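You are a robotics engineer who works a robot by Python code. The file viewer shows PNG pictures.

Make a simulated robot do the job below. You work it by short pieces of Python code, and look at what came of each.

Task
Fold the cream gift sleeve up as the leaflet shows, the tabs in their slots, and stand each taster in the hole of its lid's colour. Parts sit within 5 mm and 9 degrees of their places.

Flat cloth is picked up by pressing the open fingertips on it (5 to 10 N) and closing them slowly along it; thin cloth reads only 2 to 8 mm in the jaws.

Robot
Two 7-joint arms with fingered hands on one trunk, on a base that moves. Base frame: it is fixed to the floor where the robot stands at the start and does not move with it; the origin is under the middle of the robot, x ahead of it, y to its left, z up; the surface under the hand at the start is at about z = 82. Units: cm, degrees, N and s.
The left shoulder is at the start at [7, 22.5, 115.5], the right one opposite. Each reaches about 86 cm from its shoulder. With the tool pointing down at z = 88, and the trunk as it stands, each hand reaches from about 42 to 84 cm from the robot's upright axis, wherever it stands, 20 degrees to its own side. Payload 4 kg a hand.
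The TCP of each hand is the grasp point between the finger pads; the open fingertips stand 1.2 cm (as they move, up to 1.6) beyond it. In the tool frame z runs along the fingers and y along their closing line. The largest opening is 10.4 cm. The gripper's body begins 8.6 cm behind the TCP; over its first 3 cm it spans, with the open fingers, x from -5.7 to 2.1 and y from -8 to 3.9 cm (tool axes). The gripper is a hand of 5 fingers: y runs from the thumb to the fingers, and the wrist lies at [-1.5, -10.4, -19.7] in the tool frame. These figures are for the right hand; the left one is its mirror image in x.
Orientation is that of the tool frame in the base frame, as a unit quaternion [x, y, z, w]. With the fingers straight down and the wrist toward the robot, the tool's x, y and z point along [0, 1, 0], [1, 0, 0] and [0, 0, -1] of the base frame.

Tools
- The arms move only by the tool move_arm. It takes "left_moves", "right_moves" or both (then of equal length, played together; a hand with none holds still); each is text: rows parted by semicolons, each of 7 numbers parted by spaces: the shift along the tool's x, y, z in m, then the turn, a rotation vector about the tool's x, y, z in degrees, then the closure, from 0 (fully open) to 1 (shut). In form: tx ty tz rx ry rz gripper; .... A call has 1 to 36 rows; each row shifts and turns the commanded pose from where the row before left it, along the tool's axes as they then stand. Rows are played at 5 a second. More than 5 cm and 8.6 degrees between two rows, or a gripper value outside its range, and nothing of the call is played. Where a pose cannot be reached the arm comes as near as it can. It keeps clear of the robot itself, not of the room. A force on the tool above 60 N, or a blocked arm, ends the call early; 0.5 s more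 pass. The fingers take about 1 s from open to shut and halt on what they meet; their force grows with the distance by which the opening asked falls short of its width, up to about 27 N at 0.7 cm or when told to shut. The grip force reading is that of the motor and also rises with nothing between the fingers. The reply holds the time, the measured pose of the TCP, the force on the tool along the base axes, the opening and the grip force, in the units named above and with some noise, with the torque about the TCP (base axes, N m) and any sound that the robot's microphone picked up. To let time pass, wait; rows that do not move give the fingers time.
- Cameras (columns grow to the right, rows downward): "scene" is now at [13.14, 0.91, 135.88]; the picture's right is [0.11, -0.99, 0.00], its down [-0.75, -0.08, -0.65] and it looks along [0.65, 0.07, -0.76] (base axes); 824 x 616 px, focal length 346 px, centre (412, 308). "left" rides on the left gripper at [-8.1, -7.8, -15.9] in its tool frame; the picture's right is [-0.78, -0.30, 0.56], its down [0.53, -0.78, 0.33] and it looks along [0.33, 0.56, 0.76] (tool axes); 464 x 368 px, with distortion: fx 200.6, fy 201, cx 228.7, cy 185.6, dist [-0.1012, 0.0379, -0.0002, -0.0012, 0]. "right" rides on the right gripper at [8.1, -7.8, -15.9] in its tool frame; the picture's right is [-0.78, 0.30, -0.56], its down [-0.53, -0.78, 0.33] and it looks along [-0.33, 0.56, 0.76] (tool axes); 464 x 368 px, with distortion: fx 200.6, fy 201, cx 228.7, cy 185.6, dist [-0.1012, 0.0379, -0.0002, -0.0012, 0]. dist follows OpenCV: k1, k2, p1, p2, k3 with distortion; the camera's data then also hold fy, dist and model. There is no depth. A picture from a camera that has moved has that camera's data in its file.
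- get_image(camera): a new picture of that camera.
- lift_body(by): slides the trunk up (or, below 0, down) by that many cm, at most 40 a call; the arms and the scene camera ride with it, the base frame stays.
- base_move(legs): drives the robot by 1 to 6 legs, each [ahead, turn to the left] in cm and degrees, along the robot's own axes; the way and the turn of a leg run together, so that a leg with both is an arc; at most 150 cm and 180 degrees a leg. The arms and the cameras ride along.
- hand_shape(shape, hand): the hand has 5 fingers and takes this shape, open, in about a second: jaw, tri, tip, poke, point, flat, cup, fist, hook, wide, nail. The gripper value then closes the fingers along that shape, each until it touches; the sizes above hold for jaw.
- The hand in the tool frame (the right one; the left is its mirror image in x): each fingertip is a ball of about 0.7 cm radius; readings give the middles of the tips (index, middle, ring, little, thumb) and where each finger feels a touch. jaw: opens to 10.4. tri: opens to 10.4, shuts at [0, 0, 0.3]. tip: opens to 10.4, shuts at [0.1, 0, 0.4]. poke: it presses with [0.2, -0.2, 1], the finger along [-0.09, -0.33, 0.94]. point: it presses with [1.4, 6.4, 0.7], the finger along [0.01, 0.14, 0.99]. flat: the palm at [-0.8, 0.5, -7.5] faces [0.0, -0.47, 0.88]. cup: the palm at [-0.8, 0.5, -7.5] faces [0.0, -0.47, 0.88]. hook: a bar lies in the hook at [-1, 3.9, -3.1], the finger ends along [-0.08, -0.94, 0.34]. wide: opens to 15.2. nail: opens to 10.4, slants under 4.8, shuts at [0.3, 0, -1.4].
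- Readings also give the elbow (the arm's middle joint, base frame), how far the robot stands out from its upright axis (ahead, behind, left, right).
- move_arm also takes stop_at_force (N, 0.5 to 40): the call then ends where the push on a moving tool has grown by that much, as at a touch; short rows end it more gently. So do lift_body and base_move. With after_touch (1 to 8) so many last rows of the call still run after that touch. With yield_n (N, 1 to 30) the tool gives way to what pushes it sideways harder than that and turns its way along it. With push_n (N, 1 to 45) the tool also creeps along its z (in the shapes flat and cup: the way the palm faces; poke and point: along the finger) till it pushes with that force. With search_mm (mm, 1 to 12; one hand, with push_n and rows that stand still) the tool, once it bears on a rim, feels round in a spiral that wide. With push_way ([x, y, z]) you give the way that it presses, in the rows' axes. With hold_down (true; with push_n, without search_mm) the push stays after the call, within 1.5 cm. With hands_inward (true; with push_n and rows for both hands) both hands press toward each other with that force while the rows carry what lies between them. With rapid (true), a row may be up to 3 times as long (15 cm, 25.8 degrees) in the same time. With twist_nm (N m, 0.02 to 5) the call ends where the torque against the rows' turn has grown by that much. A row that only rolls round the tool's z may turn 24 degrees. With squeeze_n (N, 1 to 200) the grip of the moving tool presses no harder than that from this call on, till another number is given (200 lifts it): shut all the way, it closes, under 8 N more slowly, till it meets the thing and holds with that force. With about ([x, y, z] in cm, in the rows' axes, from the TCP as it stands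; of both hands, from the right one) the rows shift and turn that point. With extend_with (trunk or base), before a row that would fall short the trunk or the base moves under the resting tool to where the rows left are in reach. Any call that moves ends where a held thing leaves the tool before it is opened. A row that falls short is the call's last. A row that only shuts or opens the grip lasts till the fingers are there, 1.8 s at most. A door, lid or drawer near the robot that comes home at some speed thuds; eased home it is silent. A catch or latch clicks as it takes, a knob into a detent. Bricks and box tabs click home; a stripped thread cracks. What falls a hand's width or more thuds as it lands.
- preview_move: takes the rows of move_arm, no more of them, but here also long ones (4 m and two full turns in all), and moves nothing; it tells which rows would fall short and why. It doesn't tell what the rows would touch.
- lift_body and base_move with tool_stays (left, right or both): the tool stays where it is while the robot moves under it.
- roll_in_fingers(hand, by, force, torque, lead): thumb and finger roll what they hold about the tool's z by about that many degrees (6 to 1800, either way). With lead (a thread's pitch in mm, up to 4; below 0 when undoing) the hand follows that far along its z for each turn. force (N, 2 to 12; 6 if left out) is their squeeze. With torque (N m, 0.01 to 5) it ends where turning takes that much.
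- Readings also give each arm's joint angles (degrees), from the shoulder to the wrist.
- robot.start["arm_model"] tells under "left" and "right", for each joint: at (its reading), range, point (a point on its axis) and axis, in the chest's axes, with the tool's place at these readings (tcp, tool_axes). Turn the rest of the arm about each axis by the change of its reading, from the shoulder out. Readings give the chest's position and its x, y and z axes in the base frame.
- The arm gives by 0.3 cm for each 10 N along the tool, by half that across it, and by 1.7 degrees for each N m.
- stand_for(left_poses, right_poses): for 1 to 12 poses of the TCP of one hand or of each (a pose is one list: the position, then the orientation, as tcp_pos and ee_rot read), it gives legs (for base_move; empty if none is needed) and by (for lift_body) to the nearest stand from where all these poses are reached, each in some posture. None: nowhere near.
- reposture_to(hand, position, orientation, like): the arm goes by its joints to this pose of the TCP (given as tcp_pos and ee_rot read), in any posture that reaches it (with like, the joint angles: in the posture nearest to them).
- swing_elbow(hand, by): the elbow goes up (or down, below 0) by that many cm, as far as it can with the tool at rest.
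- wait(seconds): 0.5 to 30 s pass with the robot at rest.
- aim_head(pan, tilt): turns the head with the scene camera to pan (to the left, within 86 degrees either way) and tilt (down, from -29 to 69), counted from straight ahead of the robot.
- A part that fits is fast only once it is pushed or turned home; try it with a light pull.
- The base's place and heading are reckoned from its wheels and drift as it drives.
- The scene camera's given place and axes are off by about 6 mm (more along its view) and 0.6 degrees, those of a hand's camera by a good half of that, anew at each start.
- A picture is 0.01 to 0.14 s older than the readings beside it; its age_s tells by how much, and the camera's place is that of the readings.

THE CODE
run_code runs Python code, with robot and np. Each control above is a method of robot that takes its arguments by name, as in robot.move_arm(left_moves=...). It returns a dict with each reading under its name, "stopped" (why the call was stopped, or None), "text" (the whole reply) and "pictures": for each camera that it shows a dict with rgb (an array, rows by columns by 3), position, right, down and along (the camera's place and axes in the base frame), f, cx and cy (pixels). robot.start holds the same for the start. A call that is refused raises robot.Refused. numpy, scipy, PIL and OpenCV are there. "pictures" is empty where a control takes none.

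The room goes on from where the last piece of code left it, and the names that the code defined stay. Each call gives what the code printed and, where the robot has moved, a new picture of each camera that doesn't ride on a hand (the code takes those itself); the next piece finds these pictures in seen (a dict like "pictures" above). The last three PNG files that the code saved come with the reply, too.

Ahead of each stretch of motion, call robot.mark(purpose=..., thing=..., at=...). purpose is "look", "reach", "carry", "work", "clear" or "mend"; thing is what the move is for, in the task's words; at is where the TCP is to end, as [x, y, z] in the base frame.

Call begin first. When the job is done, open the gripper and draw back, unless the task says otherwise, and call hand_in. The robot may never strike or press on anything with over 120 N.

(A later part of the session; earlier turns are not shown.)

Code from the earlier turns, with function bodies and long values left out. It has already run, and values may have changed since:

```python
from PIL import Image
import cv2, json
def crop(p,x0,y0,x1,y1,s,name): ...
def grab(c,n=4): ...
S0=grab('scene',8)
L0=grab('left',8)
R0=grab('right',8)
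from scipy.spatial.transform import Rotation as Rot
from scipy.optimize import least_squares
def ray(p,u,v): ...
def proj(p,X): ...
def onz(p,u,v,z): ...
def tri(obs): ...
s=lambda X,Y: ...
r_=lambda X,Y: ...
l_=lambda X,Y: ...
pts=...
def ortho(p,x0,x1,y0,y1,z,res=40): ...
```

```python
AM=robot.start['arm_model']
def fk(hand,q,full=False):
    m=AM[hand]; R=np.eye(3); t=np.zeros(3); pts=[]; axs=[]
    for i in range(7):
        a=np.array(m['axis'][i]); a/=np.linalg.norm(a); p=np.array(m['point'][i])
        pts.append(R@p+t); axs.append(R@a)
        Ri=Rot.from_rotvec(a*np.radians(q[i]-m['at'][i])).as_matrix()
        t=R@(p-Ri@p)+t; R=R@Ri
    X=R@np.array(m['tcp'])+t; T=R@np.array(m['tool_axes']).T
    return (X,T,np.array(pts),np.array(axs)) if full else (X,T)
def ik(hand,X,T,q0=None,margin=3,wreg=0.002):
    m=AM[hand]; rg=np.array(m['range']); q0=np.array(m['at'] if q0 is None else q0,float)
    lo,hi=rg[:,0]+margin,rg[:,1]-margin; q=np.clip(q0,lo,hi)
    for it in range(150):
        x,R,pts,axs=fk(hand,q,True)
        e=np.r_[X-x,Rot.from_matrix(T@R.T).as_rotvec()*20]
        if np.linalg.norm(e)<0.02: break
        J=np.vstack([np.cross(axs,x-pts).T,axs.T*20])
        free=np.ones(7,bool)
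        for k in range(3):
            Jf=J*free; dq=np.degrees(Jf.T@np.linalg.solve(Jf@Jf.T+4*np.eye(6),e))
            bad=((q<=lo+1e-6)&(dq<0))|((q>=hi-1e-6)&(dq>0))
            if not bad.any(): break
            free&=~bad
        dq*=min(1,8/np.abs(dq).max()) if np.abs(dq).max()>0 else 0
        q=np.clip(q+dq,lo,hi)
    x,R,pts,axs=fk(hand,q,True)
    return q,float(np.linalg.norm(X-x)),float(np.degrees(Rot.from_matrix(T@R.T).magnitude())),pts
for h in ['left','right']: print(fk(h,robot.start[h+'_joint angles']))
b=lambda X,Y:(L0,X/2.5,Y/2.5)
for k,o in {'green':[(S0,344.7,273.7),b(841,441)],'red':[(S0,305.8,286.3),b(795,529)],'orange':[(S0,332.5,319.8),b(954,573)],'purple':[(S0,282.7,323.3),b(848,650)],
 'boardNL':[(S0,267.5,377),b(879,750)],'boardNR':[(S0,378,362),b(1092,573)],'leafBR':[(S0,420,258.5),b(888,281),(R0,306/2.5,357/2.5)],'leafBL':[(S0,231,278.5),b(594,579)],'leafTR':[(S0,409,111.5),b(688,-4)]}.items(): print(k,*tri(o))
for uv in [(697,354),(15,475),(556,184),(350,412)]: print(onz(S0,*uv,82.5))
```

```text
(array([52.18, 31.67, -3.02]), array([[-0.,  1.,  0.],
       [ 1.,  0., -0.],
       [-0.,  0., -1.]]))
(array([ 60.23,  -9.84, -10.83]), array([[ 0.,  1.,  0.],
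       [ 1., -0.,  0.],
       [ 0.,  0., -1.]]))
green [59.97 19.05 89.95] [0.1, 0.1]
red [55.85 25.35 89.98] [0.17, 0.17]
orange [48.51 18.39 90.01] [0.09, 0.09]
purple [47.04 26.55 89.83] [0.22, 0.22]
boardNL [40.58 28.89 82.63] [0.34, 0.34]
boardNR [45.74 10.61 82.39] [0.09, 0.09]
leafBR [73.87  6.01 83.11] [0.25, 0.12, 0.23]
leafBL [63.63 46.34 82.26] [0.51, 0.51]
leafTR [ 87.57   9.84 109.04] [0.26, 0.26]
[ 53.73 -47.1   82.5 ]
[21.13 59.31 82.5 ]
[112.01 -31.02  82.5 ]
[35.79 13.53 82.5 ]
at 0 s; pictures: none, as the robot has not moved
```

```python
def frame(z,y):
    z=np.array(z,float); z/=np.linalg.norm(z); y=np.array(y,float); y=y-z*(y@z); y/=np.linalg.norm(y)
    return np.stack([np.cross(y,z),y,z],1)
sd=lambda a:np.sin(np.radians(a)); cd=lambda a:np.cos(np.radians(a))
def Rside(phi,p,yaw=0):
    return frame([sd(yaw)*cd(p),cd(yaw)*cd(p),-sd(p)],[sd(phi),0,-cd(phi)])
for (u0,w0,zc) in [(5,34,115.6),(5,28,115.6),(5,34,105.6),(5,28,105.6)]:
    print('stand',u0,w0,zc)
    q=None
    for a1,a2,p in [(20,0,20),(45,0,20),(90,0,20),(90,45,25),(90,70,28),(90,90,28),(90,105,30)]:
        phi=a1+a2
        X=np.array([63+3.5*cd(a1)+5.7*cd(phi)-u0, -(46.5-w0), 82.4+3.5*sd(a1)+5.7*sd(phi)-zc])
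        q,e,er,pts=ik('right',X,Rside(phi,p,5),q)
        print(' R',phi,q.round(0),round(e,2),round(er,1),'elbow',pts[3]+[0,0,zc],'wrist',pts[5]+[0,0,zc])
    for name,X,T in [('web',[70.3-u0,-(33.8-w0),83-zc],frame([0,0,-1],[0,-1,0])),('web1',[70.3-u0,-(27-w0),83-zc],frame([0,0,-1],[0,-1,0])),('down',[58-u0,-(38-w0),85-zc],frame([0,0,-1],[1,0,0])),('far',[77-u0,-(34-w0),83-zc],frame([0,0,-1],[1,0,0])),('red',[60.8-u0,w0+8.4,89-zc],frame([0,0,-1],[1,0,0]))]:
        q,e,er,pts=ik('left',np.array(X),T)
        print(' L',name,q.round(0),round(e,2),round(er,1),'elbow',pts[3]+[0,0,zc])
```

```text
stand 5 34 115.6
 R 20 [ 49.  27. -38.  68.  71. -73. 100.] 0.0 0.0 elbow [ 30.64 -36.42  97.18] wrist [ 60.13 -27.39 100.92]
 R 45 [ 40.  34. -35.  85.  68. -59.  87.] 0.0 0.0 elbow [ 26.28 -40.05  95.29] wrist [ 54.38 -28.18 101.23]
 R 90 [ 23.  43. -29. 100.  85. -29.  38.] 0.0 0.0 elbow [ 18.21 -44.21  93.33] wrist [ 45.98 -30.67  96.65]
 R 135 [ 12.  29. -12.  93. 116. -48. -39.] 0.0 0.0 elbow [ 15.08 -38.34  87.74] wrist [ 45.58 -33.21  90.79]
 R 160 [ 16.  25.  -9.  82. 121. -67. -68.] 0.0 0.0 elbow [ 17.17 -35.96  87.18] wrist [ 48.19 -34.42  88.08]
 R 180 [ 23.  22. -10.  68. 123. -85. -91.] 0.0 0.0 elbow [ 20.84 -34.38  88.04] wrist [ 51.84 -34.86  85.95]
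 R 195 [  30.   21.  -13.   59.  120.  -96. -108.] 0.01 0.0 elbow [ 24.26 -33.72  89.75] wrist [ 55.1  -34.66  86.06]
 L web [ 66.   1. -45.  34.  75. -78. -71.] 0.0 0.0 elbow [ 37.7   21.49 103.44]
 L web1 [ 63.   9. -43.  41.  76. -82. -73.] 0.01 0.0 elbow [ 36.98  26.2  102.24]
 L down [ 50.   8. -63.  99.  15. -97.  65.] 0.01 0.0 elbow [32.65 25.29 94.97]
 L far [ 62.  -2. -54.  49.  21. -67.  43.] 0.01 0.0 elbow [ 36.62  19.98 101.2 ]
 L red [ 25.  59. -14.  99.  53. -71.  16.] 0.0 0.0 elbow [ 16.12  50.42 100.48]
stand 5 28 115.6
 R 20 [ 49.  32. -36.  65.  76. -74.  93.] 0.0 0.0 elbow [ 29.7  -39.03  98.18] wrist [ 60.13 -33.39 100.92]
 R 45 [ 39.  39. -31.  82.  76. -59.  78.] 0.0 0.0 elbow [ 24.86 -42.53  96.3 ] wrist [ 54.38 -34.18 101.23]
 R 90 [ 18.  43. -18.  97.  96. -38.  25.] 0.0 0.0 elbow [ 16.19 -44.62  92.82] wrist [ 45.98 -36.67  96.66]
 R 135 [ 11.  30.  -2.  88. 117. -58. -40.] 0.01 0.0 elbow [ 14.63 -38.84  87.9 ] wrist [ 45.57 -39.21  90.8 ]
 R 160 [ 16.  26.  -1.  77. 121. -76. -68.] 0.0 0.0 elbow [ 17.31 -36.99  87.74] wrist [ 48.19 -40.42  88.08]
 R 180 [ 25.  24.  -3.  62. 122. -93. -92.] 0.0 0.0 elbow [ 21.33 -35.76  88.93] wrist [ 51.83 -40.86  85.95]
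 R 195 [  32.   23.   -7.   52.  118. -105. -109.] 0.0 0.0 elbow [ 24.9  -35.23  90.91] wrist [ 55.11 -40.65  86.05]
 L web [ 71.  -9. -46.  20.  75. -73. -73.] 0.01 0.0 elbow [ 37.96  15.67 106.31]
 L web1 [ 65.   2. -45.  36.  75. -78. -71.] 0.01 0.0 elbow [ 37.62  22.15 103.2 ]
 L down [ 53.  -1. -67.  89.  14. -96.  68.] 0.01 0.0 elbow [33.7  20.07 96.3 ]
 L far [ 66. -12. -56.  35.  20. -63.  46.] 0.01 0.0 elbow [ 36.68  14.1  103.77]
 L red [ 28.  55. -20. 106.  47. -76.  25.] 0.01 0.0 elbow [17.94 49.04 99.26]
stand 5 34 105.6
 R 20 [ 56.  28. -35.  74.  72. -83. 107.] 0.0 0.0 elbow [ 32.52 -37.18  90.58] wrist [ 60.13 -27.39 100.92]
 R 45 [ 49.  35. -32.  90.  69. -70.  94.] 0.0 0.0 elbow [ 28.84 -40.53  88.57] wrist [ 54.38 -28.18 101.23]
 R 90 [ 30.  44. -24. 108.  76. -40.  56.] 0.01 0.0 elbow [ 20.69 -44.86  85.47] wrist [ 45.97 -30.66  96.65]
 R 135 [ 19.  36. -12. 104. 110. -43. -19.] 0.0 0.0 elbow [ 17.41 -41.66  80.76] wrist [ 45.58 -33.21  90.78]
 R 160 [ 20.  29.  -8.  95. 119. -62. -51.] 0.0 0.0 elbow [ 18.71 -38.37  79.08] wrist [ 48.18 -34.42  88.08]
 R 180 [ 25.  25.  -8.  83. 123. -79. -76.] 0.0 0.0 elbow [ 21.52 -36.18  79.25] wrist [ 51.84 -34.86  85.95]
 R 195 [ 31.  24. -10.  75. 122. -91. -92.] 0.0 0.0 elbow [ 24.51 -35.35  80.69] wrist [ 55.11 -34.66  86.05]
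 L web [ 72.   3. -43.  43.  76. -86. -61.] 0.0 0.0 elbow [38.84 22.82 96.8 ]
 L web1 [ 70.  11. -41.  48.  78. -90. -64.] 0.0 0.0 elbow [38.17 27.29 95.77]
 L down [  62.    7.  -61.  102.   27. -107.   66.] 0.0 0.0 elbow [36.61 24.79 91.14]
 L far [ 70.  -0. -53.  55.  26. -78.  42.] 0.0 0.0 elbow [38.38 20.86 95.42]
 L red [ 39.  60. -14. 100.  58. -85.  16.] 0.0 0.0 elbow [19.14 50.76 93.54]
stand 5 28 105.6
 R 20 [ 56.  34. -34.  71.  77. -84. 101.] 0.0 0.0 elbow [ 31.26 -39.96  91.5 ] wrist [ 60.13 -33.39 100.92]
 R 45 [ 47.  41. -29.  87.  76. -70.  87.] 0.0 0.0 elbow [ 27.08 -43.22  89.47] wrist [ 54.38 -34.18 101.23]
 R 90 [ 25.  47. -15. 104.  89. -44.  44.] 0.0 0.0 elbow [ 18.52 -46.24  85.69] wrist [ 45.98 -36.67  96.65]
 R 135 [ 16.  35.  -1.  99. 113. -55. -22.] 0.01 0.0 elbow [ 16.44 -41.43  80.2 ] wrist [ 45.56 -39.21  90.8 ]
 R 160 [ 20.  30.   1.  90. 120. -72. -52.] 0.0 0.0 elbow [ 18.45 -38.81  79.23] wrist [ 48.19 -40.42  88.08]
 R 180 [ 26.  26.   0.  78. 123. -88. -75.] 0.0 0.0 elbow [ 21.62 -37.08  79.79] wrist [ 51.84 -40.86  85.95]
 R 195 [  32.   25.   -3.   69.  121. -100.  -92.] 0.0 0.0 elbow [ 24.67 -36.47  81.42] wrist [ 55.1  -40.66  86.05]
 L web [ 75.  -5. -45.  33.  75. -82. -61.] 0.01 0.0 elbow [38.99 17.96 98.72]
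 L web1 [ 72.   4. -43.  44.  76. -87. -61.] 0.0 0.0 elbow [38.78 23.39 96.63]
 L down [  67.   -1.  -66.   92.   27. -105.   71.] 0.0 0.0 elbow [37.52 19.91 93.22]
 L far [ 74. -10. -55.  43.  25. -75.  44.] 0.0 0.0 elbow [38.26 15.41 97.61]
 L red [ 42.  55. -19. 107.  53. -89.  24.] 0.01 0.0 elbow [21.38 49.22 92.53]
at 0 s; pictures: none, as the robot has not moved
```

```python
robot.mark(purpose='look',thing='floor on the way to the gift sleeve',at=robot.start['right_tcp_pos'])
r=robot.aim_head(pan=-60,tilt=49)
print(r['text'][-400:])
```

```text
4, -1.94], [-0.01, -5.82, 0.18]]
right_joint angles: [80.9, 28.1, -61.9, 97.8, 50.9, -96.5, 57.2]
right_elbow: [36.58, -36.38, 111.74]
trunk travel left (down, up): [-65.0, 29.0]
robot x, y, heading: [0.09, 0.04, -0.1]
stands out: [67.9, 27.0, 55.1, 44.1]
chest position: [0.0, -0.02, 115.64]
chest axes: [[1.0, 0.0, -0.0002], [0.0, 1.0, -0.0001], [0.0002, 0.0001, 1.0]]
head pan, tilt: [-60.0, 49.0]
at 2 s; pictures: scene
```

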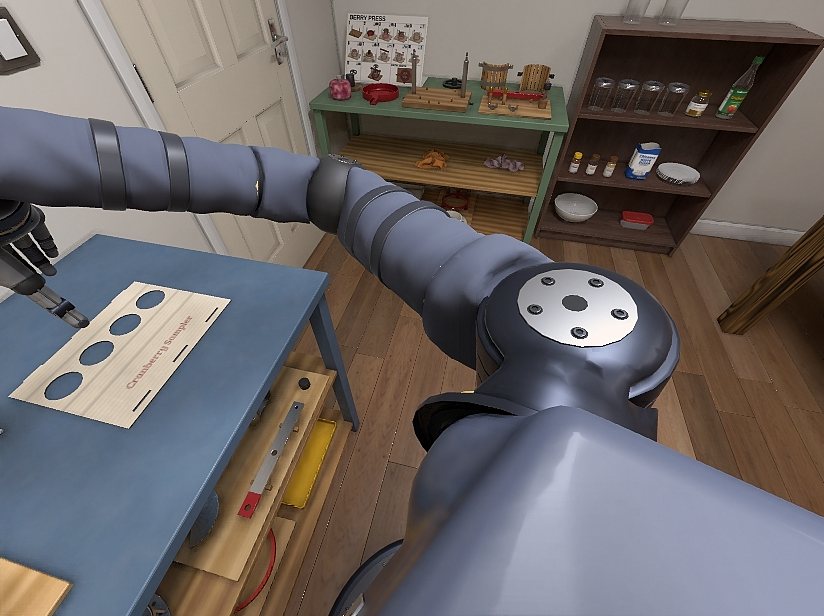

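```python
S1=seen['scene']
print('leg',onz(S1,356,431,0),'base rim',onz(S1,402,540,25), onz(S0,412,546,25))
def st(r,keys=None):
    for h in ['left','right']:
        print(h,'p',r[h+'_tcp_pos'],'q',r[h+'_ee_rot'],'F',r[h+'_contact_force'],'Tq',r[h+'_wrist_torque'],'w',r[h+'_width'],'g',r[h+'_grasp_force'],r[h+'_shape'])
        print('   tips',r[h+'_fingertips'],'j',r[h+'_joint angles'],'el',r[h+'_elbow'])
    base=set(robot.start.keys())
    print('stopped',r['stopped'],'t',r['time_s'],'base',r['robot x, y, heading'],'chest',r['chest position'],{k:v for k,v in r.items() if k not in base})
robot.mark(purpose='reach',thing='cream gift sleeve',at=[75.5,-23.2,104.6])
r=robot.base_move(legs=[[0,-64.3],[34.2,0],[0,80.9]])
r=robot.aim_head(pan=0,tilt=49)
st(r)
```

```text
leg [ 55.09 -42.13   0.  ] base rim [ 18.39 -17.79  25.  ] [25.35  2.25 25.  ]
left p [56.3, 13.73, 112.47] q [0.6, 0.8, 0.001, 0.0] F [0.7, -0.2, -0.1] Tq [-0.03, 0.02, 0.05] w 10.37 g 0.0 jaw
   tips [[-0.56, 5.85, 0.33], [1.14, 5.92, 0.41], [2.78, 5.99, 0.01], [4.31, 5.64, -1.88], [-0.03, -5.92, 0.18]] j [65.5, 49.2, -21.6, 110.0, 59.3, -112.6, 31.7] el [28.5, 21.89, 107.9]
right p [75.53, -23.92, 104.67] q [0.601, 0.799, -0.001, -0.001] F [-0.6, -0.3, 0.6] Tq [0.01, -0.03, -0.02] w 10.37 g 0.1 jaw
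   tips [[0.6, 5.78, 0.3], [-1.06, 5.88, 0.43], [-2.81, 5.86, 0.0], [-4.33, 5.74, -1.94], [-0.01, -5.82, 0.18]] j [80.8, 28.0, -61.8, 97.7, 50.9, -96.6, 57.1] el [60.11, -56.0, 111.75]
stopped None t 12.2 base [14.68, -31.46, 16.1] chest [14.89, -31.33, 115.58] {}
at 12 s; pictures: scene
```

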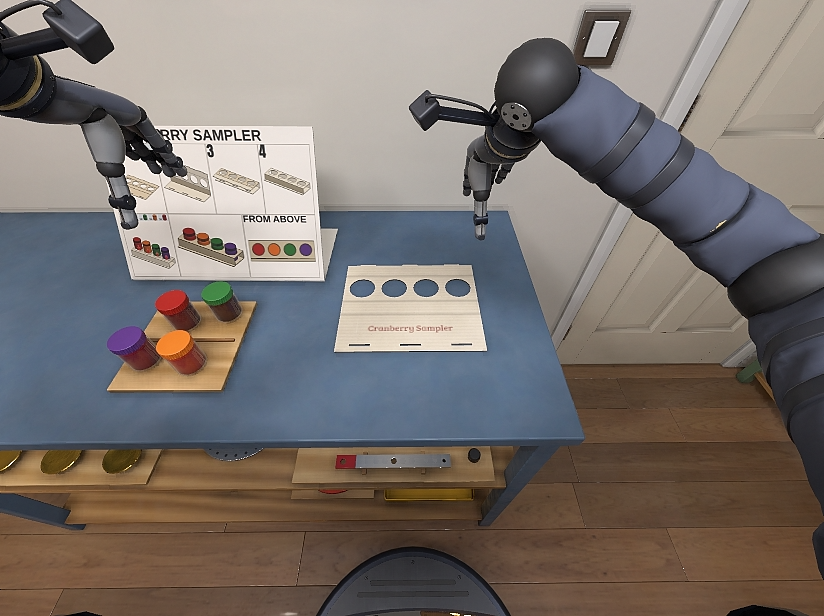

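```python
S2=grab('scene',8); L2=grab('left',8); R2=grab('right',8); RD2=r
for p in (S2,L2,R2): print({k:v for k,v in p.items() if k!='rgb'})
crop(S2,320,250,500,365,7,'a.png')
crop(R2,0,0,464,368,2.5,'b.png')
crop(L2,0,0,464,368,2.5,'c.png')
```

```text
{'position': array([ 27.6 , -27.55, 135.9 ]), 'right': array([ 0.28, -0.96,  0.  ]), 'down': array([-0.72, -0.21, -0.66]), 'along': array([ 0.63,  0.18, -0.75]), 'f': 345.7, 'cx': 412.0, 'cy': 308.0, 'age_s': 0.033}
{'position': array([ 50.97,   3.59, 128.25]), 'right': array([-0.07, -0.83, -0.56]), 'down': array([-0.9 ,  0.3 , -0.33]), 'along': array([ 0.44,  0.48, -0.76]), 'f': 200.6, 'cx': 228.7, 'cy': 185.6, 'fy': 201.0, 'dist': array([-0.1 ,  0.04, -0.  , -0.  ,  0.  ]), 'model': 'radial', 'age_s': 0.053}
{'position': array([ 65.82, -18.17, 120.5 ]), 'right': array([ 0.5 , -0.66,  0.56]), 'down': array([-0.6 , -0.73, -0.33]), 'along': array([ 0.63, -0.17, -0.76]), 'f': 200.6, 'cx': 228.7, 'cy': 185.6, 'fy': 201.0, 'dist': array([-0.1 ,  0.04, -0.  , -0.  ,  0.  ]), 'model': 'radial', 'age_s': 0.04}
at 12 s; pictures: a.png, b.png, c.png
```

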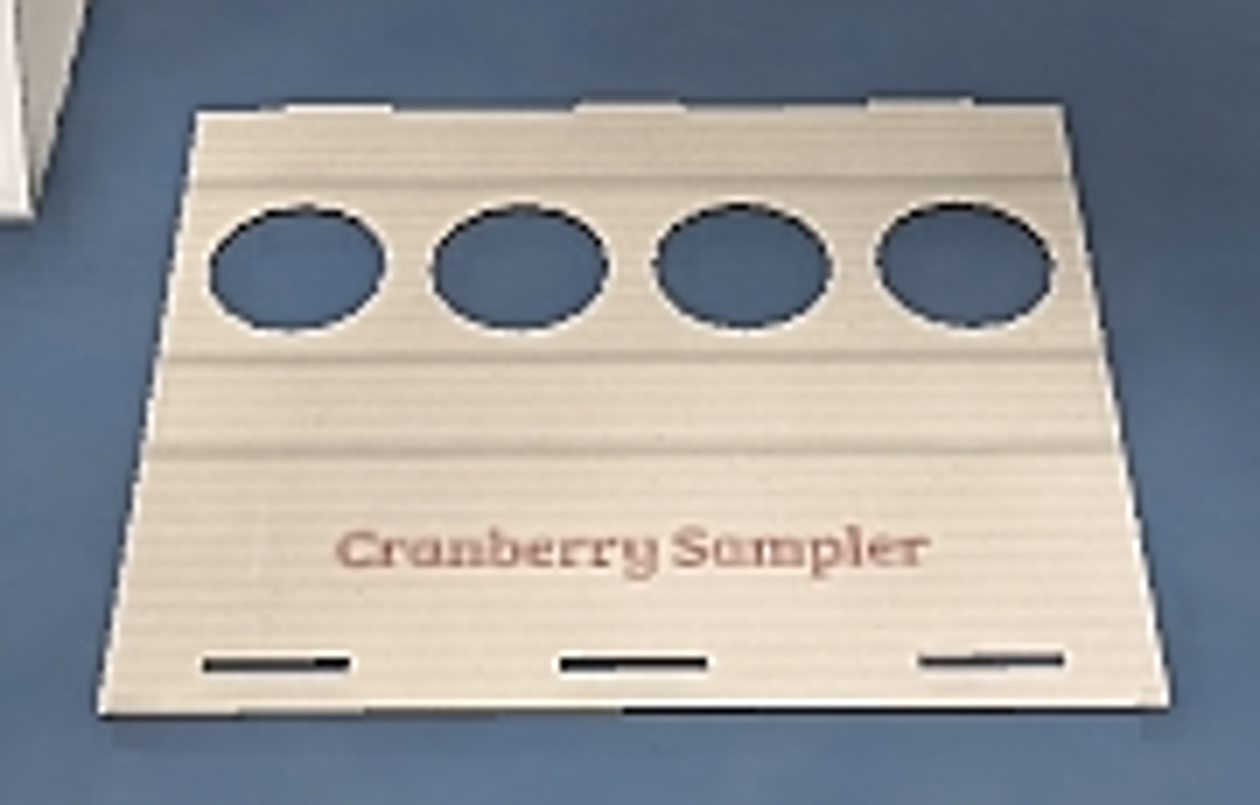

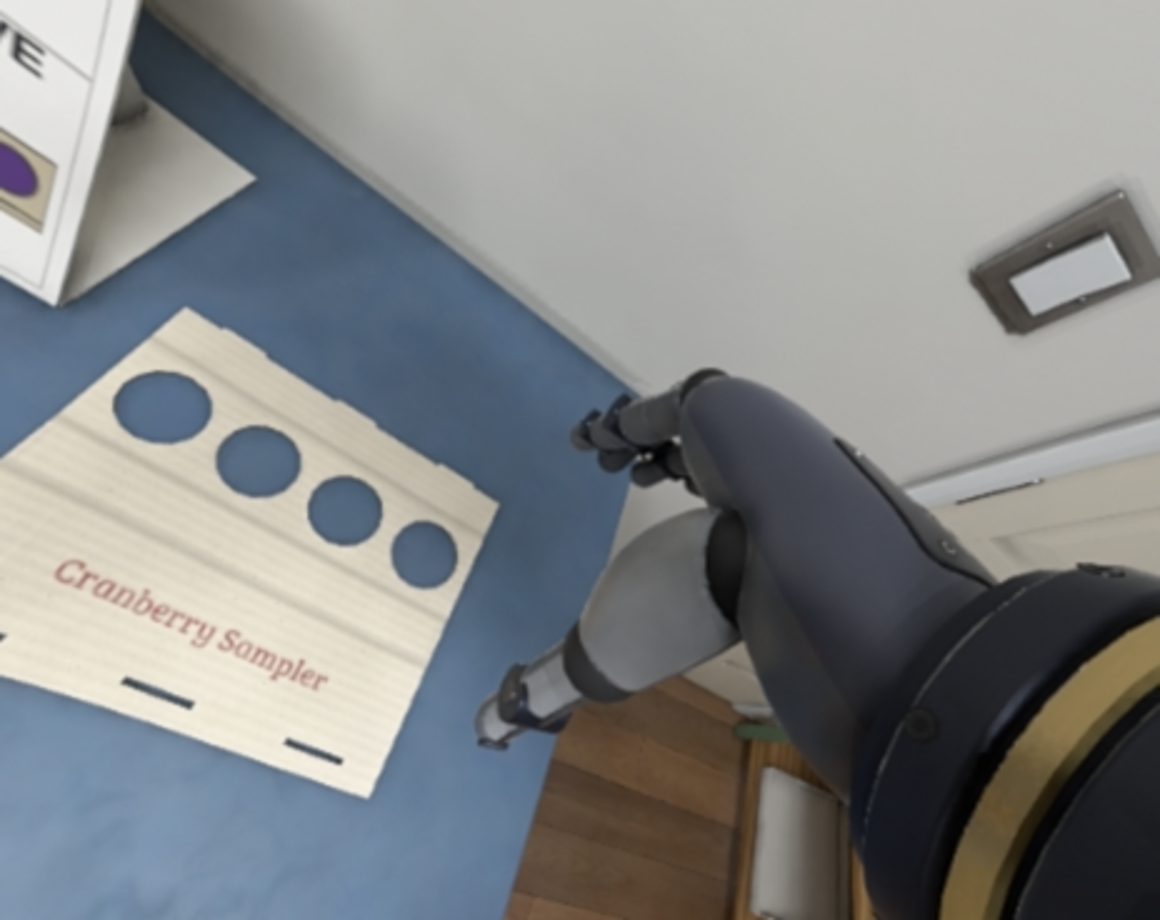

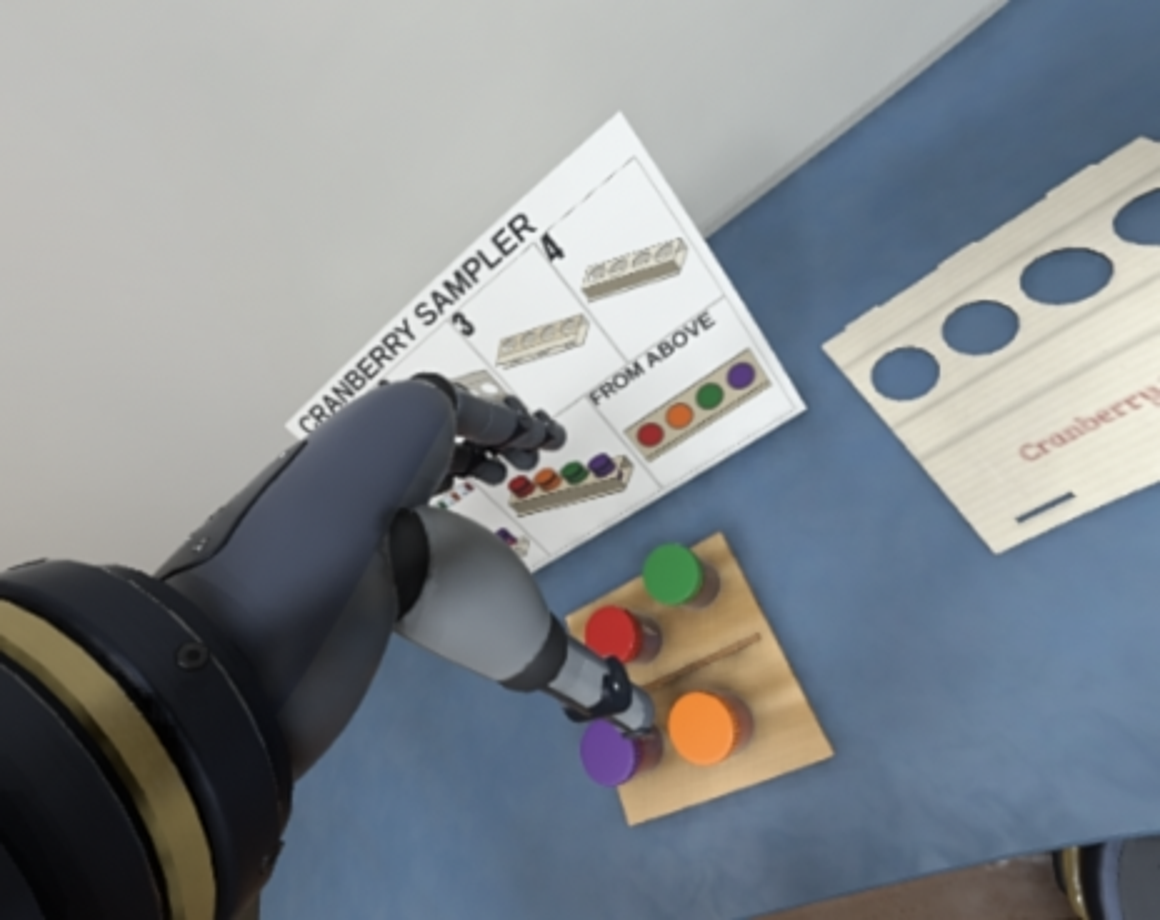

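```python
from scipy import ndimage as ndi
def Rz(a): return Rot.from_euler('z',a,degrees=True).as_matrix()
def rect(p,O,ang,z,ar=(-12,18),lr=(-17,17),res=30):
    As=np.arange(ar[1],ar[0],-1/res); Ls=np.arange(lr[1],lr[0],-1/res)
    A,Lq=np.meshgrid(As,Ls,indexing='ij')
    X=np.stack([A.ravel(),Lq.ravel(),np.zeros(A.size)],1)@Rz(ang).T+[O[0],O[1],z]
    uv=proj(p,X).reshape(*A.shape,2).astype(np.float32)-0.5
    ok=(uv[...,0]>0)&(uv[...,1]>0)&(uv[...,0]<p['rgb'].shape[1]-1)&(uv[...,1]<p['rgb'].shape[0]-1)
    im=cv2.remap(p['rgb'],uv[...,0],uv[...,1],cv2.INTER_LINEAR)
    back=lambda r,c:np.stack([ar[1]-np.asarray(r)/res,lr[1]-np.asarray(c)/res,np.zeros(np.shape(r))],-1)@Rz(ang).T+[O[0],O[1],z]
    return im,ok,back
def edgepts(p,O,ang,z):
    im,ok,back=rect(p,O,ang,z); g=im[...,0].astype(float)
    hi=np.median(g[(g>150)&ok]); lo=np.median(g[(g<120)&ok]); m=((g>(hi+lo)/2)).astype(np.uint8)
    cs,_=cv2.findContours(m,cv2.RETR_LIST,cv2.CHAIN_APPROX_NONE)
    okk=ndi.binary_erosion(ok,iterations=12)
    pts=np.vstack([c[:,0,:] for c in cs if len(c)>150])[::6]
    pts=pts[okk[pts[:,1],pts[:,0]]]
    return proj(p,back(pts[:,1],pts[:,0]))
def rays(p,uv):
    fy=p.get('fy',p['f'])
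    if 'dist' in p:
        K=np.array([[p['f'],0,p['cx']],[0,fy,p['cy']],[0,0,1]])
        xy=cv2.undistortPointsIter(np.array(uv,float).reshape(-1,1,2),K,np.array(p['dist'],float),None,None,(3,100,1e-9))[:,0]
    else: xy=(np.array(uv)-[p['cx'],p['cy']])/p['f']
    return np.c_[xy,np.ones(len(xy))]
def cam_adj(p,e,odo=None):
    C=np.stack([p['right'],p['down'],p['along']],1); pos=p['position']+C@e[:3]; C=C@Rot.from_rotvec(np.radians(e[3:6])).as_matrix()
    if odo is not None:
        pos=Rz(odo[2])@(pos-[65,-10,0])+[65+odo[0],-10+odo[1],0]; C=Rz(odo[2])@C
    q=dict(p); q['position']=pos; q['right'],q['down'],q['along']=C.T; return q
def hit(p,n,z):
    d=n@np.stack([p['right'],p['down'],p['along']]); return p['position']+d*((z-p['position'][2])/d[:,2])[:,None]
# sheet model: origin = crease1 centre
def sheet_res(al,g,bias):
    near,far,hl,ha,pitch,hr=g
    a,l=al[:,0],al[:,1]
    c=[-(a+near),(a-far),np.abs(l)-hl]
    for k in range(4): c.append(hr-np.hypot(a-ha,l-(k-1.5)*pitch))
    c=np.stack(c,1)-bias; i=np.abs(c).argmin(1); return c[np.arange(len(a)),i],i
views=[('scene',S0,1),('right',R0,1),('left',L0,1),('scene',S1,1),('scene',S2,0),('right',R2,0),('left',L2,0)]
O0=np.array([70.3,-14.6]); E=[]
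for c,p,old in views:
    uv=edgepts(p,O0,16.5,82.7); E.append(rays(p,uv))
    X=hit(p,E[-1],82.7); al=((X-[*O0,0])@Rz(16.5))[:,:2]
    def f(x): 
        b=(al-x[:2])@Rz(x[2])[:2,:2]*x[3]; return sheet_res(b,[8.7,14.5,13.9,7.3,6.8,2.65],0)[0]
    s_=least_squares(f,[0,0,0,1],loss='cauchy',f_scale=0.3); s_=least_squares(f,s_.x,loss='cauchy',f_scale=0.1)
    b=(al-s_.x[:2])@Rz(s_.x[2])[:2,:2]*s_.x[3]; rr,ii=sheet_res(b,[8.7,14.5,13.9,7.3,6.8,2.65],0)
    keep=np.abs(rr)<0.3; la=np.abs(b[:,1]); keep&=~((ii==1)&((la<2.3)|((la>7.2)&(la<12))))
    E[-1]=E[-1][keep]; print(c,old,s_.x,keep.sum(),len(keep),rr[keep].std().round(3))
```

```text
scene 1 [-0.01 -0.21  0.27  0.99] 755 994 0.067
right 1 [-0.19  0.36 -0.2   1.  ] 615 841 0.075
left 1 [-0.11 -0.07 -0.53  1.  ] 400 490 0.048
scene 1 [ 0.42  0.29 -0.08  0.99] 770 973 0.08
scene 0 [-0.03 -0.16  0.27  0.99] 764 964 0.074
right 0 [-0.16  0.1  -0.23  1.  ] 656 807 0.083
left 0 [-0.01 -0.06 -0.24  1.  ] 492 605 0.071
at 12 s; pictures: none, as the robot has not moved
```

```python
def pose(r,h): return np.array(r[h+'_tcp_pos'],float),Rot.from_quat(r[h+'_ee_rot']).as_matrix()
def tips(r,h):
    p,T=pose(r,h); return p+np.array(r[h+'_fingertips'])@T.T
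def tile(p,X,half=14,s=12,rad=0.7):
    uv=proj(p,X)[0]; x0,y0=int(uv[0])-half,int(uv[1])-half
    im=np.array(Image.fromarray(p['rgb']).crop((x0,y0,x0+2*half,y0+2*half)).resize((2*half*s,2*half*s),Image.BICUBIC))
    rp=rad*p['f']/((X-p['position'])@p['along'])
    cv2.circle(im,(int((uv[0]-x0)*s),int((uv[1]-y0)*s)),int(rp*s),(255,0,0),1); print(uv,x0,y0)
    return im
row1=[tile(S0,tips(robot.start,'left')[4]),tile(S0,tips(robot.start,'right')[4]),tile(S1,tips(robot.start,'right')[4]),tile(S2,tips(RD2,'left')[4])]
row2=[tile(S2,tips(RD2,'right')[4]),tile(S2,tips(RD2,'left')[0]),tile(R2,tips(RD2,'right')[4]),tile(L2,tips(RD2,'left')[4])]
row3=[tile(R2,tips(RD2,'right')[0]),tile(L2,tips(RD2,'left')[0]),tile(R2,tips(RD2,'right')[2]),tile(L2,tips(RD2,'left')[2])]
Image.fromarray(np.vstack([np.hstack(x) for x in (row1,row2,row3)])).save('a.png')
```

```text
[189.15 208.73] 175 194
[516.91 241.02] 502 227
[ 84.73 322.99] 70 308
[136.41 224.73] 122 210
[479.61 236.54] 465 222
[185.73 174.37] 171 160
[204.75 286.28] 190 272
[251.86 284.77] 237 270
[237.05 175.98] 223 161
[218.82 174.29] 204 160
[261.02 190.7 ] 247 176
[195.21 188.21] 181 174
at 12 s; pictures: a.png
```

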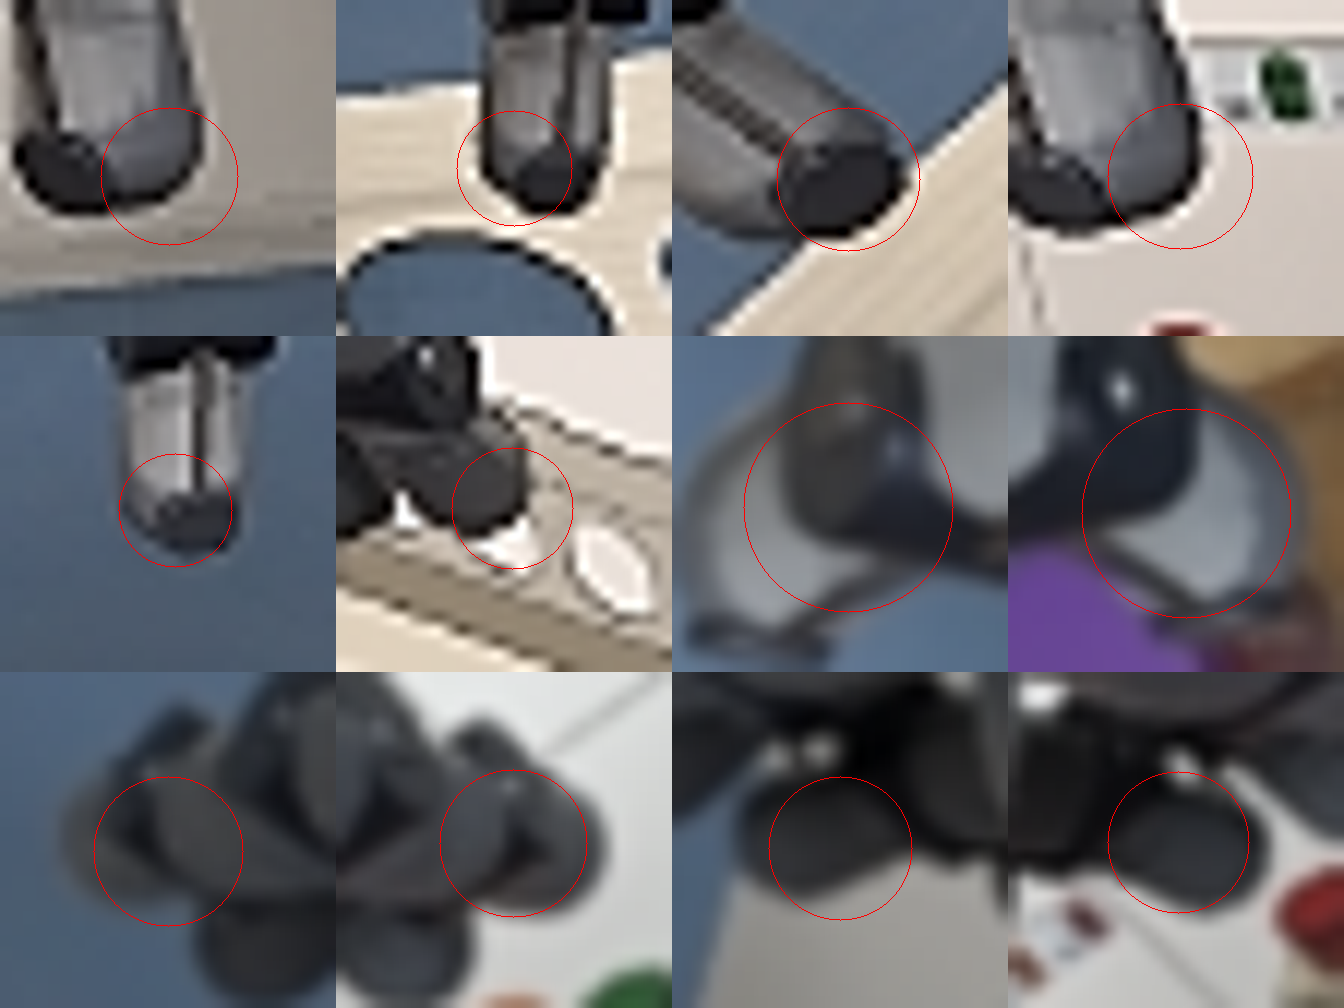

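```python
tipobs=[('scene',S0,tips(robot.start,'left')[4],(185.0,204.7)),('scene',S0,tips(robot.start,'right')[4],(519.5,239.5)),('scene',S1,tips(robot.start,'right')[4],(83.2,321.8)),
('scene',S2,tips(RD2,'left')[4],(130.5,222.1)),('scene',S2,tips(RD2,'right')[4],(480.3,234.8)),('scene',S2,tips(RD2,'left')[0],(182.2,172)),
('right',R2,tips(RD2,'right')[4],(199.4,289)),('right',R2,tips(RD2,'right')[0],(233.8,174.6)),('right',R2,tips(RD2,'right')[2],(258.1,189.2)),
('left',L2,tips(RD2,'left')[4],(253,284.5)),('left',L2,tips(RD2,'left')[0],(220.2,174.4)),('left',L2,tips(RD2,'left')[2],(197,188))]
CI={'scene':0,'left':1,'right':2}
def bundle(views,E,tipobs,zprior=None):
    nv=len(views)
    def unpack(x): return x[:4],x[4:10],x[10:28].reshape(3,6),x[28:31],x[31:34],x[34:].reshape(nv,6)
    def f(x):
        sp,g,ce,odo,bias,ve=unpack(x); out=[]
        for k,((c,p,old),n) in enumerate(zip(views,E)):
            q=cam_adj(p,ce[CI[c]]+ve[k],odo if old else None); X=hit(q,n,sp[3]); al=((X-[sp[0],sp[1],0])@Rz(sp[2]))[:,:2]
            rr=sheet_res(al,g,bias[CI[c]])[0]; out.append(np.clip(rr,-0.3,0.3)/0.06*np.sqrt(60/len(n)))
        for c,p,X,uv in tipobs:
            q=cam_adj(p,ce[CI[c]]); out.append((proj(q,X)[0]-uv)*((X-q['position'])@q['along'])/p['f']/0.2)
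        out+= [ce[0]/[.35,.35,.6,.4,.4,.4],ce[1]/[.2,.2,.35,.25,.25,.25],ce[2]/[.2,.2,.35,.25,.25,.25],odo/[1,1,1],bias/0.05,(ve/[.08,.08,.08,.1,.1,.1]).ravel()]
        if zprior: out.append([(sp[3]-zprior[0])/zprior[1]])
        return np.concatenate(out)
    x0=np.r_[70.3,-14.6,16.5,82.7,8.7,14.5,13.9,7.3,6.8,2.65,np.zeros(24+6*nv)]
    s_=least_squares(f,x0); cov=np.linalg.inv(s_.jac.T@s_.jac)
    return unpack(s_.x),unpack(np.sqrt(np.diag(cov))),s_
B,Bs,s_=bundle(views,E,tipobs)
for a,b in zip(B[:5],Bs[:5]): print(a,'+-',b)
CE={c:B[2][i] for c,i in CI.items()}
adj=lambda p,c:cam_adj(p,CE[c])
sp=B[0]
ims=[]
for c,p in [('scene',S2),('right',R2)]:
    im,ok,back=rect(adj(p,c),sp[:2],sp[2],sp[3],ar=(-10,16),lr=(-15,15),res=25); ims.append(im)
    g=im[:,:,2].astype(float)[:,40:-40]; prof=np.median(ndi.gaussian_filter(g,(1.5,0)),1) if c=='scene' else None
    g2=ndi.gaussian_filter1d(im[:,[205,206,207,375,376,377,545,546],2].astype(float).mean(1),1.5)
    mins=[(round(16-i/25,2),int(g2[i])) for i in range(10,len(g2)-10) if g2[i]==g2[i-8:i+9].min() and g2[i]<g2[i-10:i+11].max()-8]
    print(c,mins)
Image.fromarray(np.hstack(ims)).save('a.png')
```

```text
[ 29.89 -26.71  16.39  82.63] +- [140411.75  41304.73      0.12      0.22]
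[-33.51  56.84  13.94  49.73   6.78   2.7 ] +- [146361.   146361.        0.06 146361.        0.03      0.03]
[[-0.34  0.55  0.7   0.45  0.27  0.25]
 [-0.13 -0.01 -0.26 -0.16 -0.06 -0.25]
 [ 0.27  0.11  0.09  0.22  0.22  0.  ]] +- [[0.09 0.1  0.1  0.08 0.08 0.09]
 [0.1  0.09 0.16 0.13 0.14 0.11]
 [0.09 0.1  0.15 0.15 0.12 0.12]]
[0.13 0.   0.07] +- [0.1  0.13 0.1 ]
[-0.01  0.    0.01] +- [0.03 0.03 0.03]
scene [(15.44, 72), (13.16, 50), (12.48, 49), (11.24, 37), (10.6, 24), (9.36, 18), (6.8, 27), (5.6, 33), (3.84, 34), (2.44, 44), (1.8, 30), (-2.96, 0), (-3.0, 0), (-3.04, 0)]
right []
at 12 s; pictures: a.png
```

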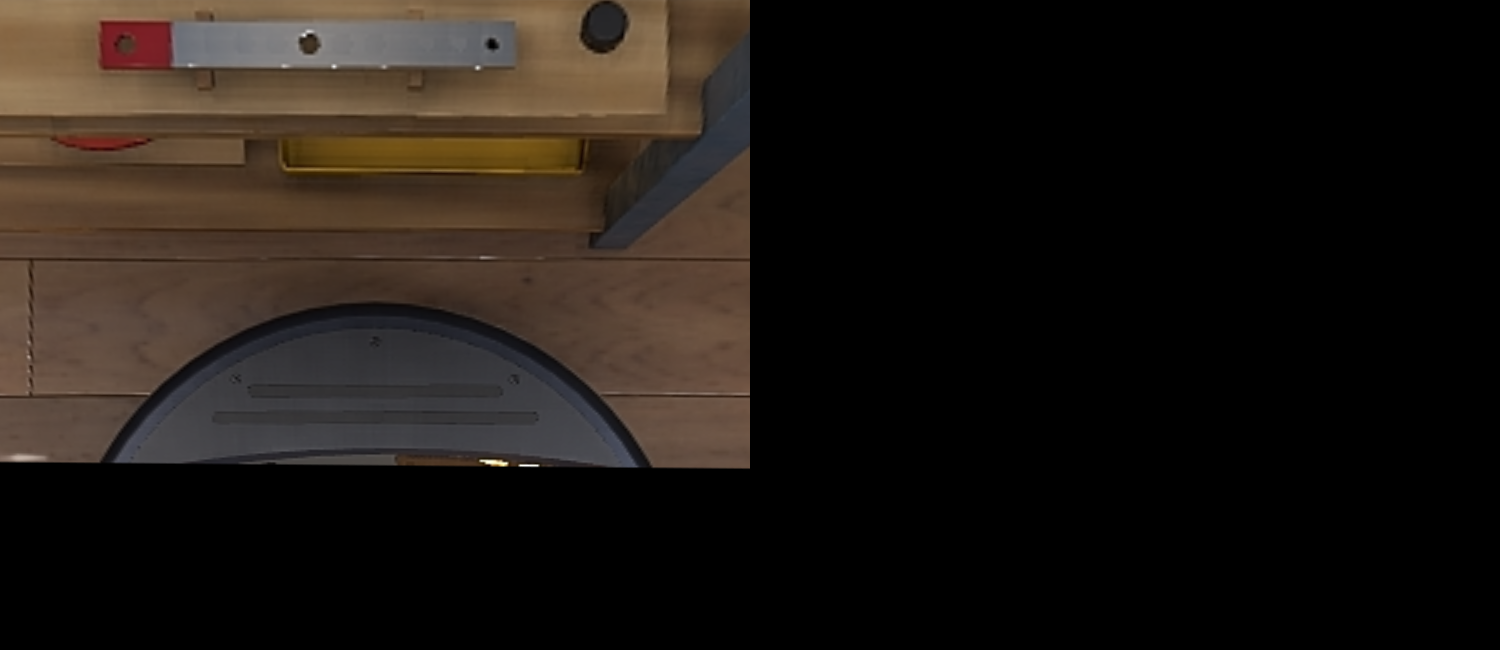

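```python
sp=B[0].copy(); g=B[1].copy(); d=8.8-g[0]
sp[:2]+=d*np.array([cd(sp[2]),sd(sp[2])]); g[0]+=d; g[1]-=d; g[3]-=d
print(sp,g)
ims=[]
for c,p in [('scene',S2),('right',R2),('right',R0)]:
    im,ok,back=rect(cam_adj(p,CE[c],B[3] if p is R0 else None),sp[:2],sp[2],sp[3],ar=(-10,16),lr=(-15,15),res=25); ims.append(im)
    g2=ndi.gaussian_filter1d(im[:,[205,206,207,375,376,377],2].astype(float).mean(1),1.5)
    mins=[(round(16-i/25,2),int(g2[i])) for i in range(10,len(g2)-10) if g2[i]==g2[i-8:i+9].min() and g2[i]<g2[i-10:i+11].max()-8]
    print(c,mins)
    print(' centre col',[(round(16-i/25,2),int(im[i,375,0])) for i in list(range(25,45,2))+list(range(580,605,2))])
Image.fromarray(np.hstack(ims[:2])).save('a.png')
```

```text
[ 70.48 -14.77  16.39  82.63] [ 8.8  14.53 13.94  7.42  6.78  2.7 ]
scene [(14.96, 106), (11.08, 157), (3.48, 160), (-0.08, 166), (-3.6, 136), (-4.04, 138), (-4.6, 172), (-7.44, 119), (-8.4, 199), (-9.0, 70)]
 centre col [(15.0, 88), (14.92, 96), (14.84, 104), (14.76, 127), (14.68, 152), (14.6, 180), (14.52, 204), (14.44, 215), (14.36, 209), (14.28, 203), (-7.2, 225), (-7.28, 137), (-7.36, 57), (-7.44, 33), (-7.52, 82), (-7.6, 127), (-7.68, 166), (-7.76, 205), (-7.84, 241), (-7.92, 243), (-8.0, 238), (-8.08, 232), (-8.16, 231)]
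right [(15.08, 116), (11.08, 165), (3.6, 171), (-0.04, 179), (-3.48, 144), (-7.44, 159), (-9.0, 75)]
 centre col [(15.0, 90), (14.92, 108), (14.84, 126), (14.76, 146), (14.68, 163), (14.6, 178), (14.52, 189), (14.44, 192), (14.36, 193), (14.28, 193), (-7.2, 156), (-7.28, 112), (-7.36, 91), (-7.44, 83), (-7.52, 106), (-7.6, 143), (-7.68, 194), (-7.76, 226), (-7.84, 237), (-7.92, 239), (-8.0, 239), (-8.08, 240), (-8.16, 241)]
right [(15.24, 122), (11.16, 157), (3.64, 163), (0.04, 164), (-3.48, 138), (-7.36, 149), (-9.08, 115)]
 centre col [(15.0, 125), (14.92, 137), (14.84, 152), (14.76, 166), (14.68, 180), (14.6, 191), (14.52, 194), (14.44, 196), (14.36, 199), (14.28, 200), (-7.2, 144), (-7.28, 119), (-7.36, 109), (-7.44, 115), (-7.52, 123), (-7.6, 145), (-7.68, 167), (-7.76, 181), (-7.84, 190), (-7.92, 198), (-8.0, 200), (-8.08, 203), (-8.16, 204)]
at 12 s; pictures: a.png
```

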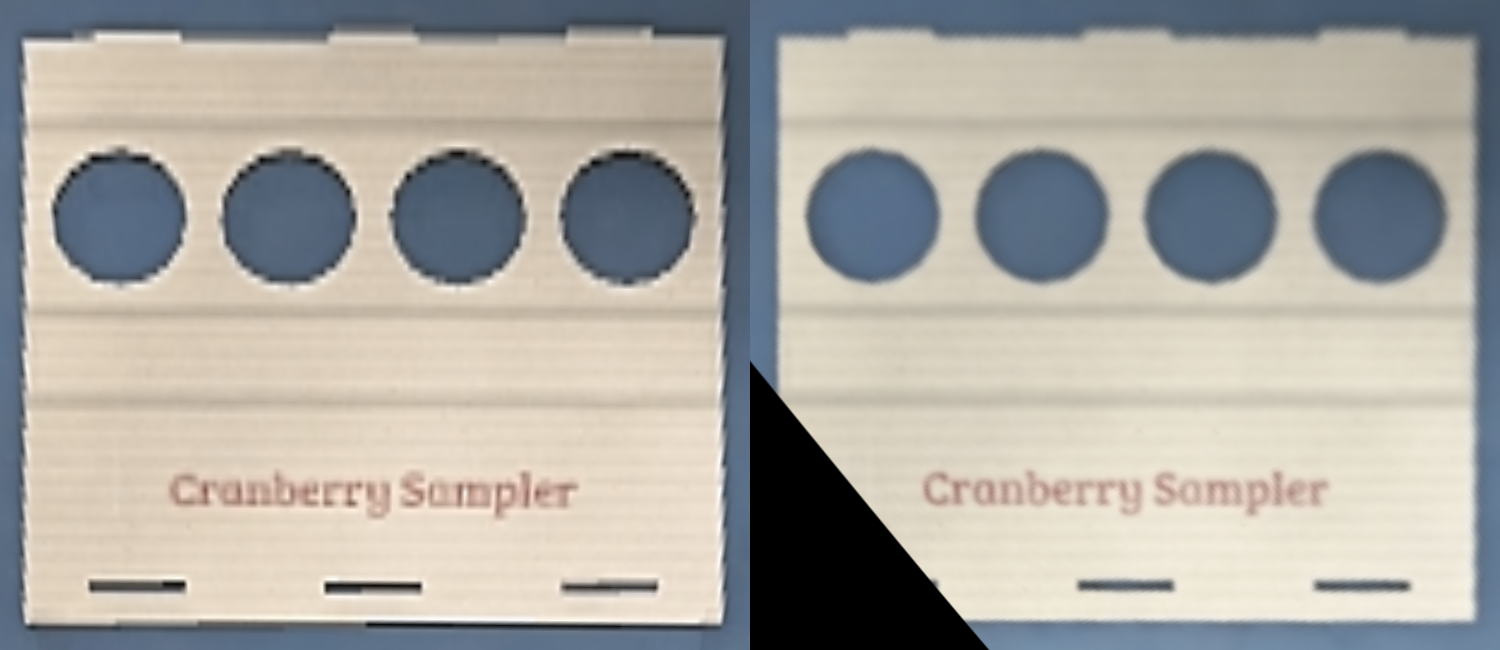

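```python
OW=np.array([sp[0],sp[1],82.35]); RW=Rz(sp[2])
W2B=lambda v:OW+RW@np.array(v,float)
B2W=lambda X:(np.array(X,float)-OW)@RW
robot.mark(purpose='reach',thing='cream gift sleeve',at=W2B([14,4,3]).tolist())
r=robot.hand_shape(shape='nail',hand='left')
r=robot.hand_shape(shape='tri',hand='right')
st(r); RD=r
S=grab('scene');L=grab('left');R=grab('right')
crop(S,80,90,220,240,7,'a.png'); crop(L,120,130,290,320,5,'b.png'); crop(R,170,130,340,320,5,'c.png')
```

```text
left p [56.3, 13.73, 112.48] q [0.6, 0.8, 0.001, 0.0] F [0.1, 0.6, -0.1] Tq [0.0, 0.01, 0.02] w 9.75 g 0.1 nail
   tips [[0.03, 5.78, 0.19], [0.95, -0.4, -4.7], [2.49, -0.71, -5.46], [3.61, -0.92, -6.2], [0.0, -5.99, 0.17]] j [65.5, 49.2, -21.6, 110.0, 59.3, -112.6, 31.7] el [28.5, 21.89, 107.9]
right p [75.53, -23.92, 104.67] q [0.602, 0.799, -0.001, -0.001] F [0.1, 0.4, 0.2] Tq [0.01, -0.03, 0.01] w 10.21 g 0.1 tri
   tips [[0.85, 5.73, 0.27], [-0.83, 5.9, 0.45], [-2.49, -0.83, -5.08], [-3.63, -0.91, -5.52], [-0.01, -5.82, 0.18]] j [80.8, 28.0, -61.8, 97.8, 50.9, -96.6, 57.2] el [60.11, -56.0, 111.75]
stopped None t 14.0 base [14.68, -31.46, 16.1] chest [14.89, -31.33, 115.58] {}
at 16 s; pictures: scene, a.png, b.png, c.png
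```

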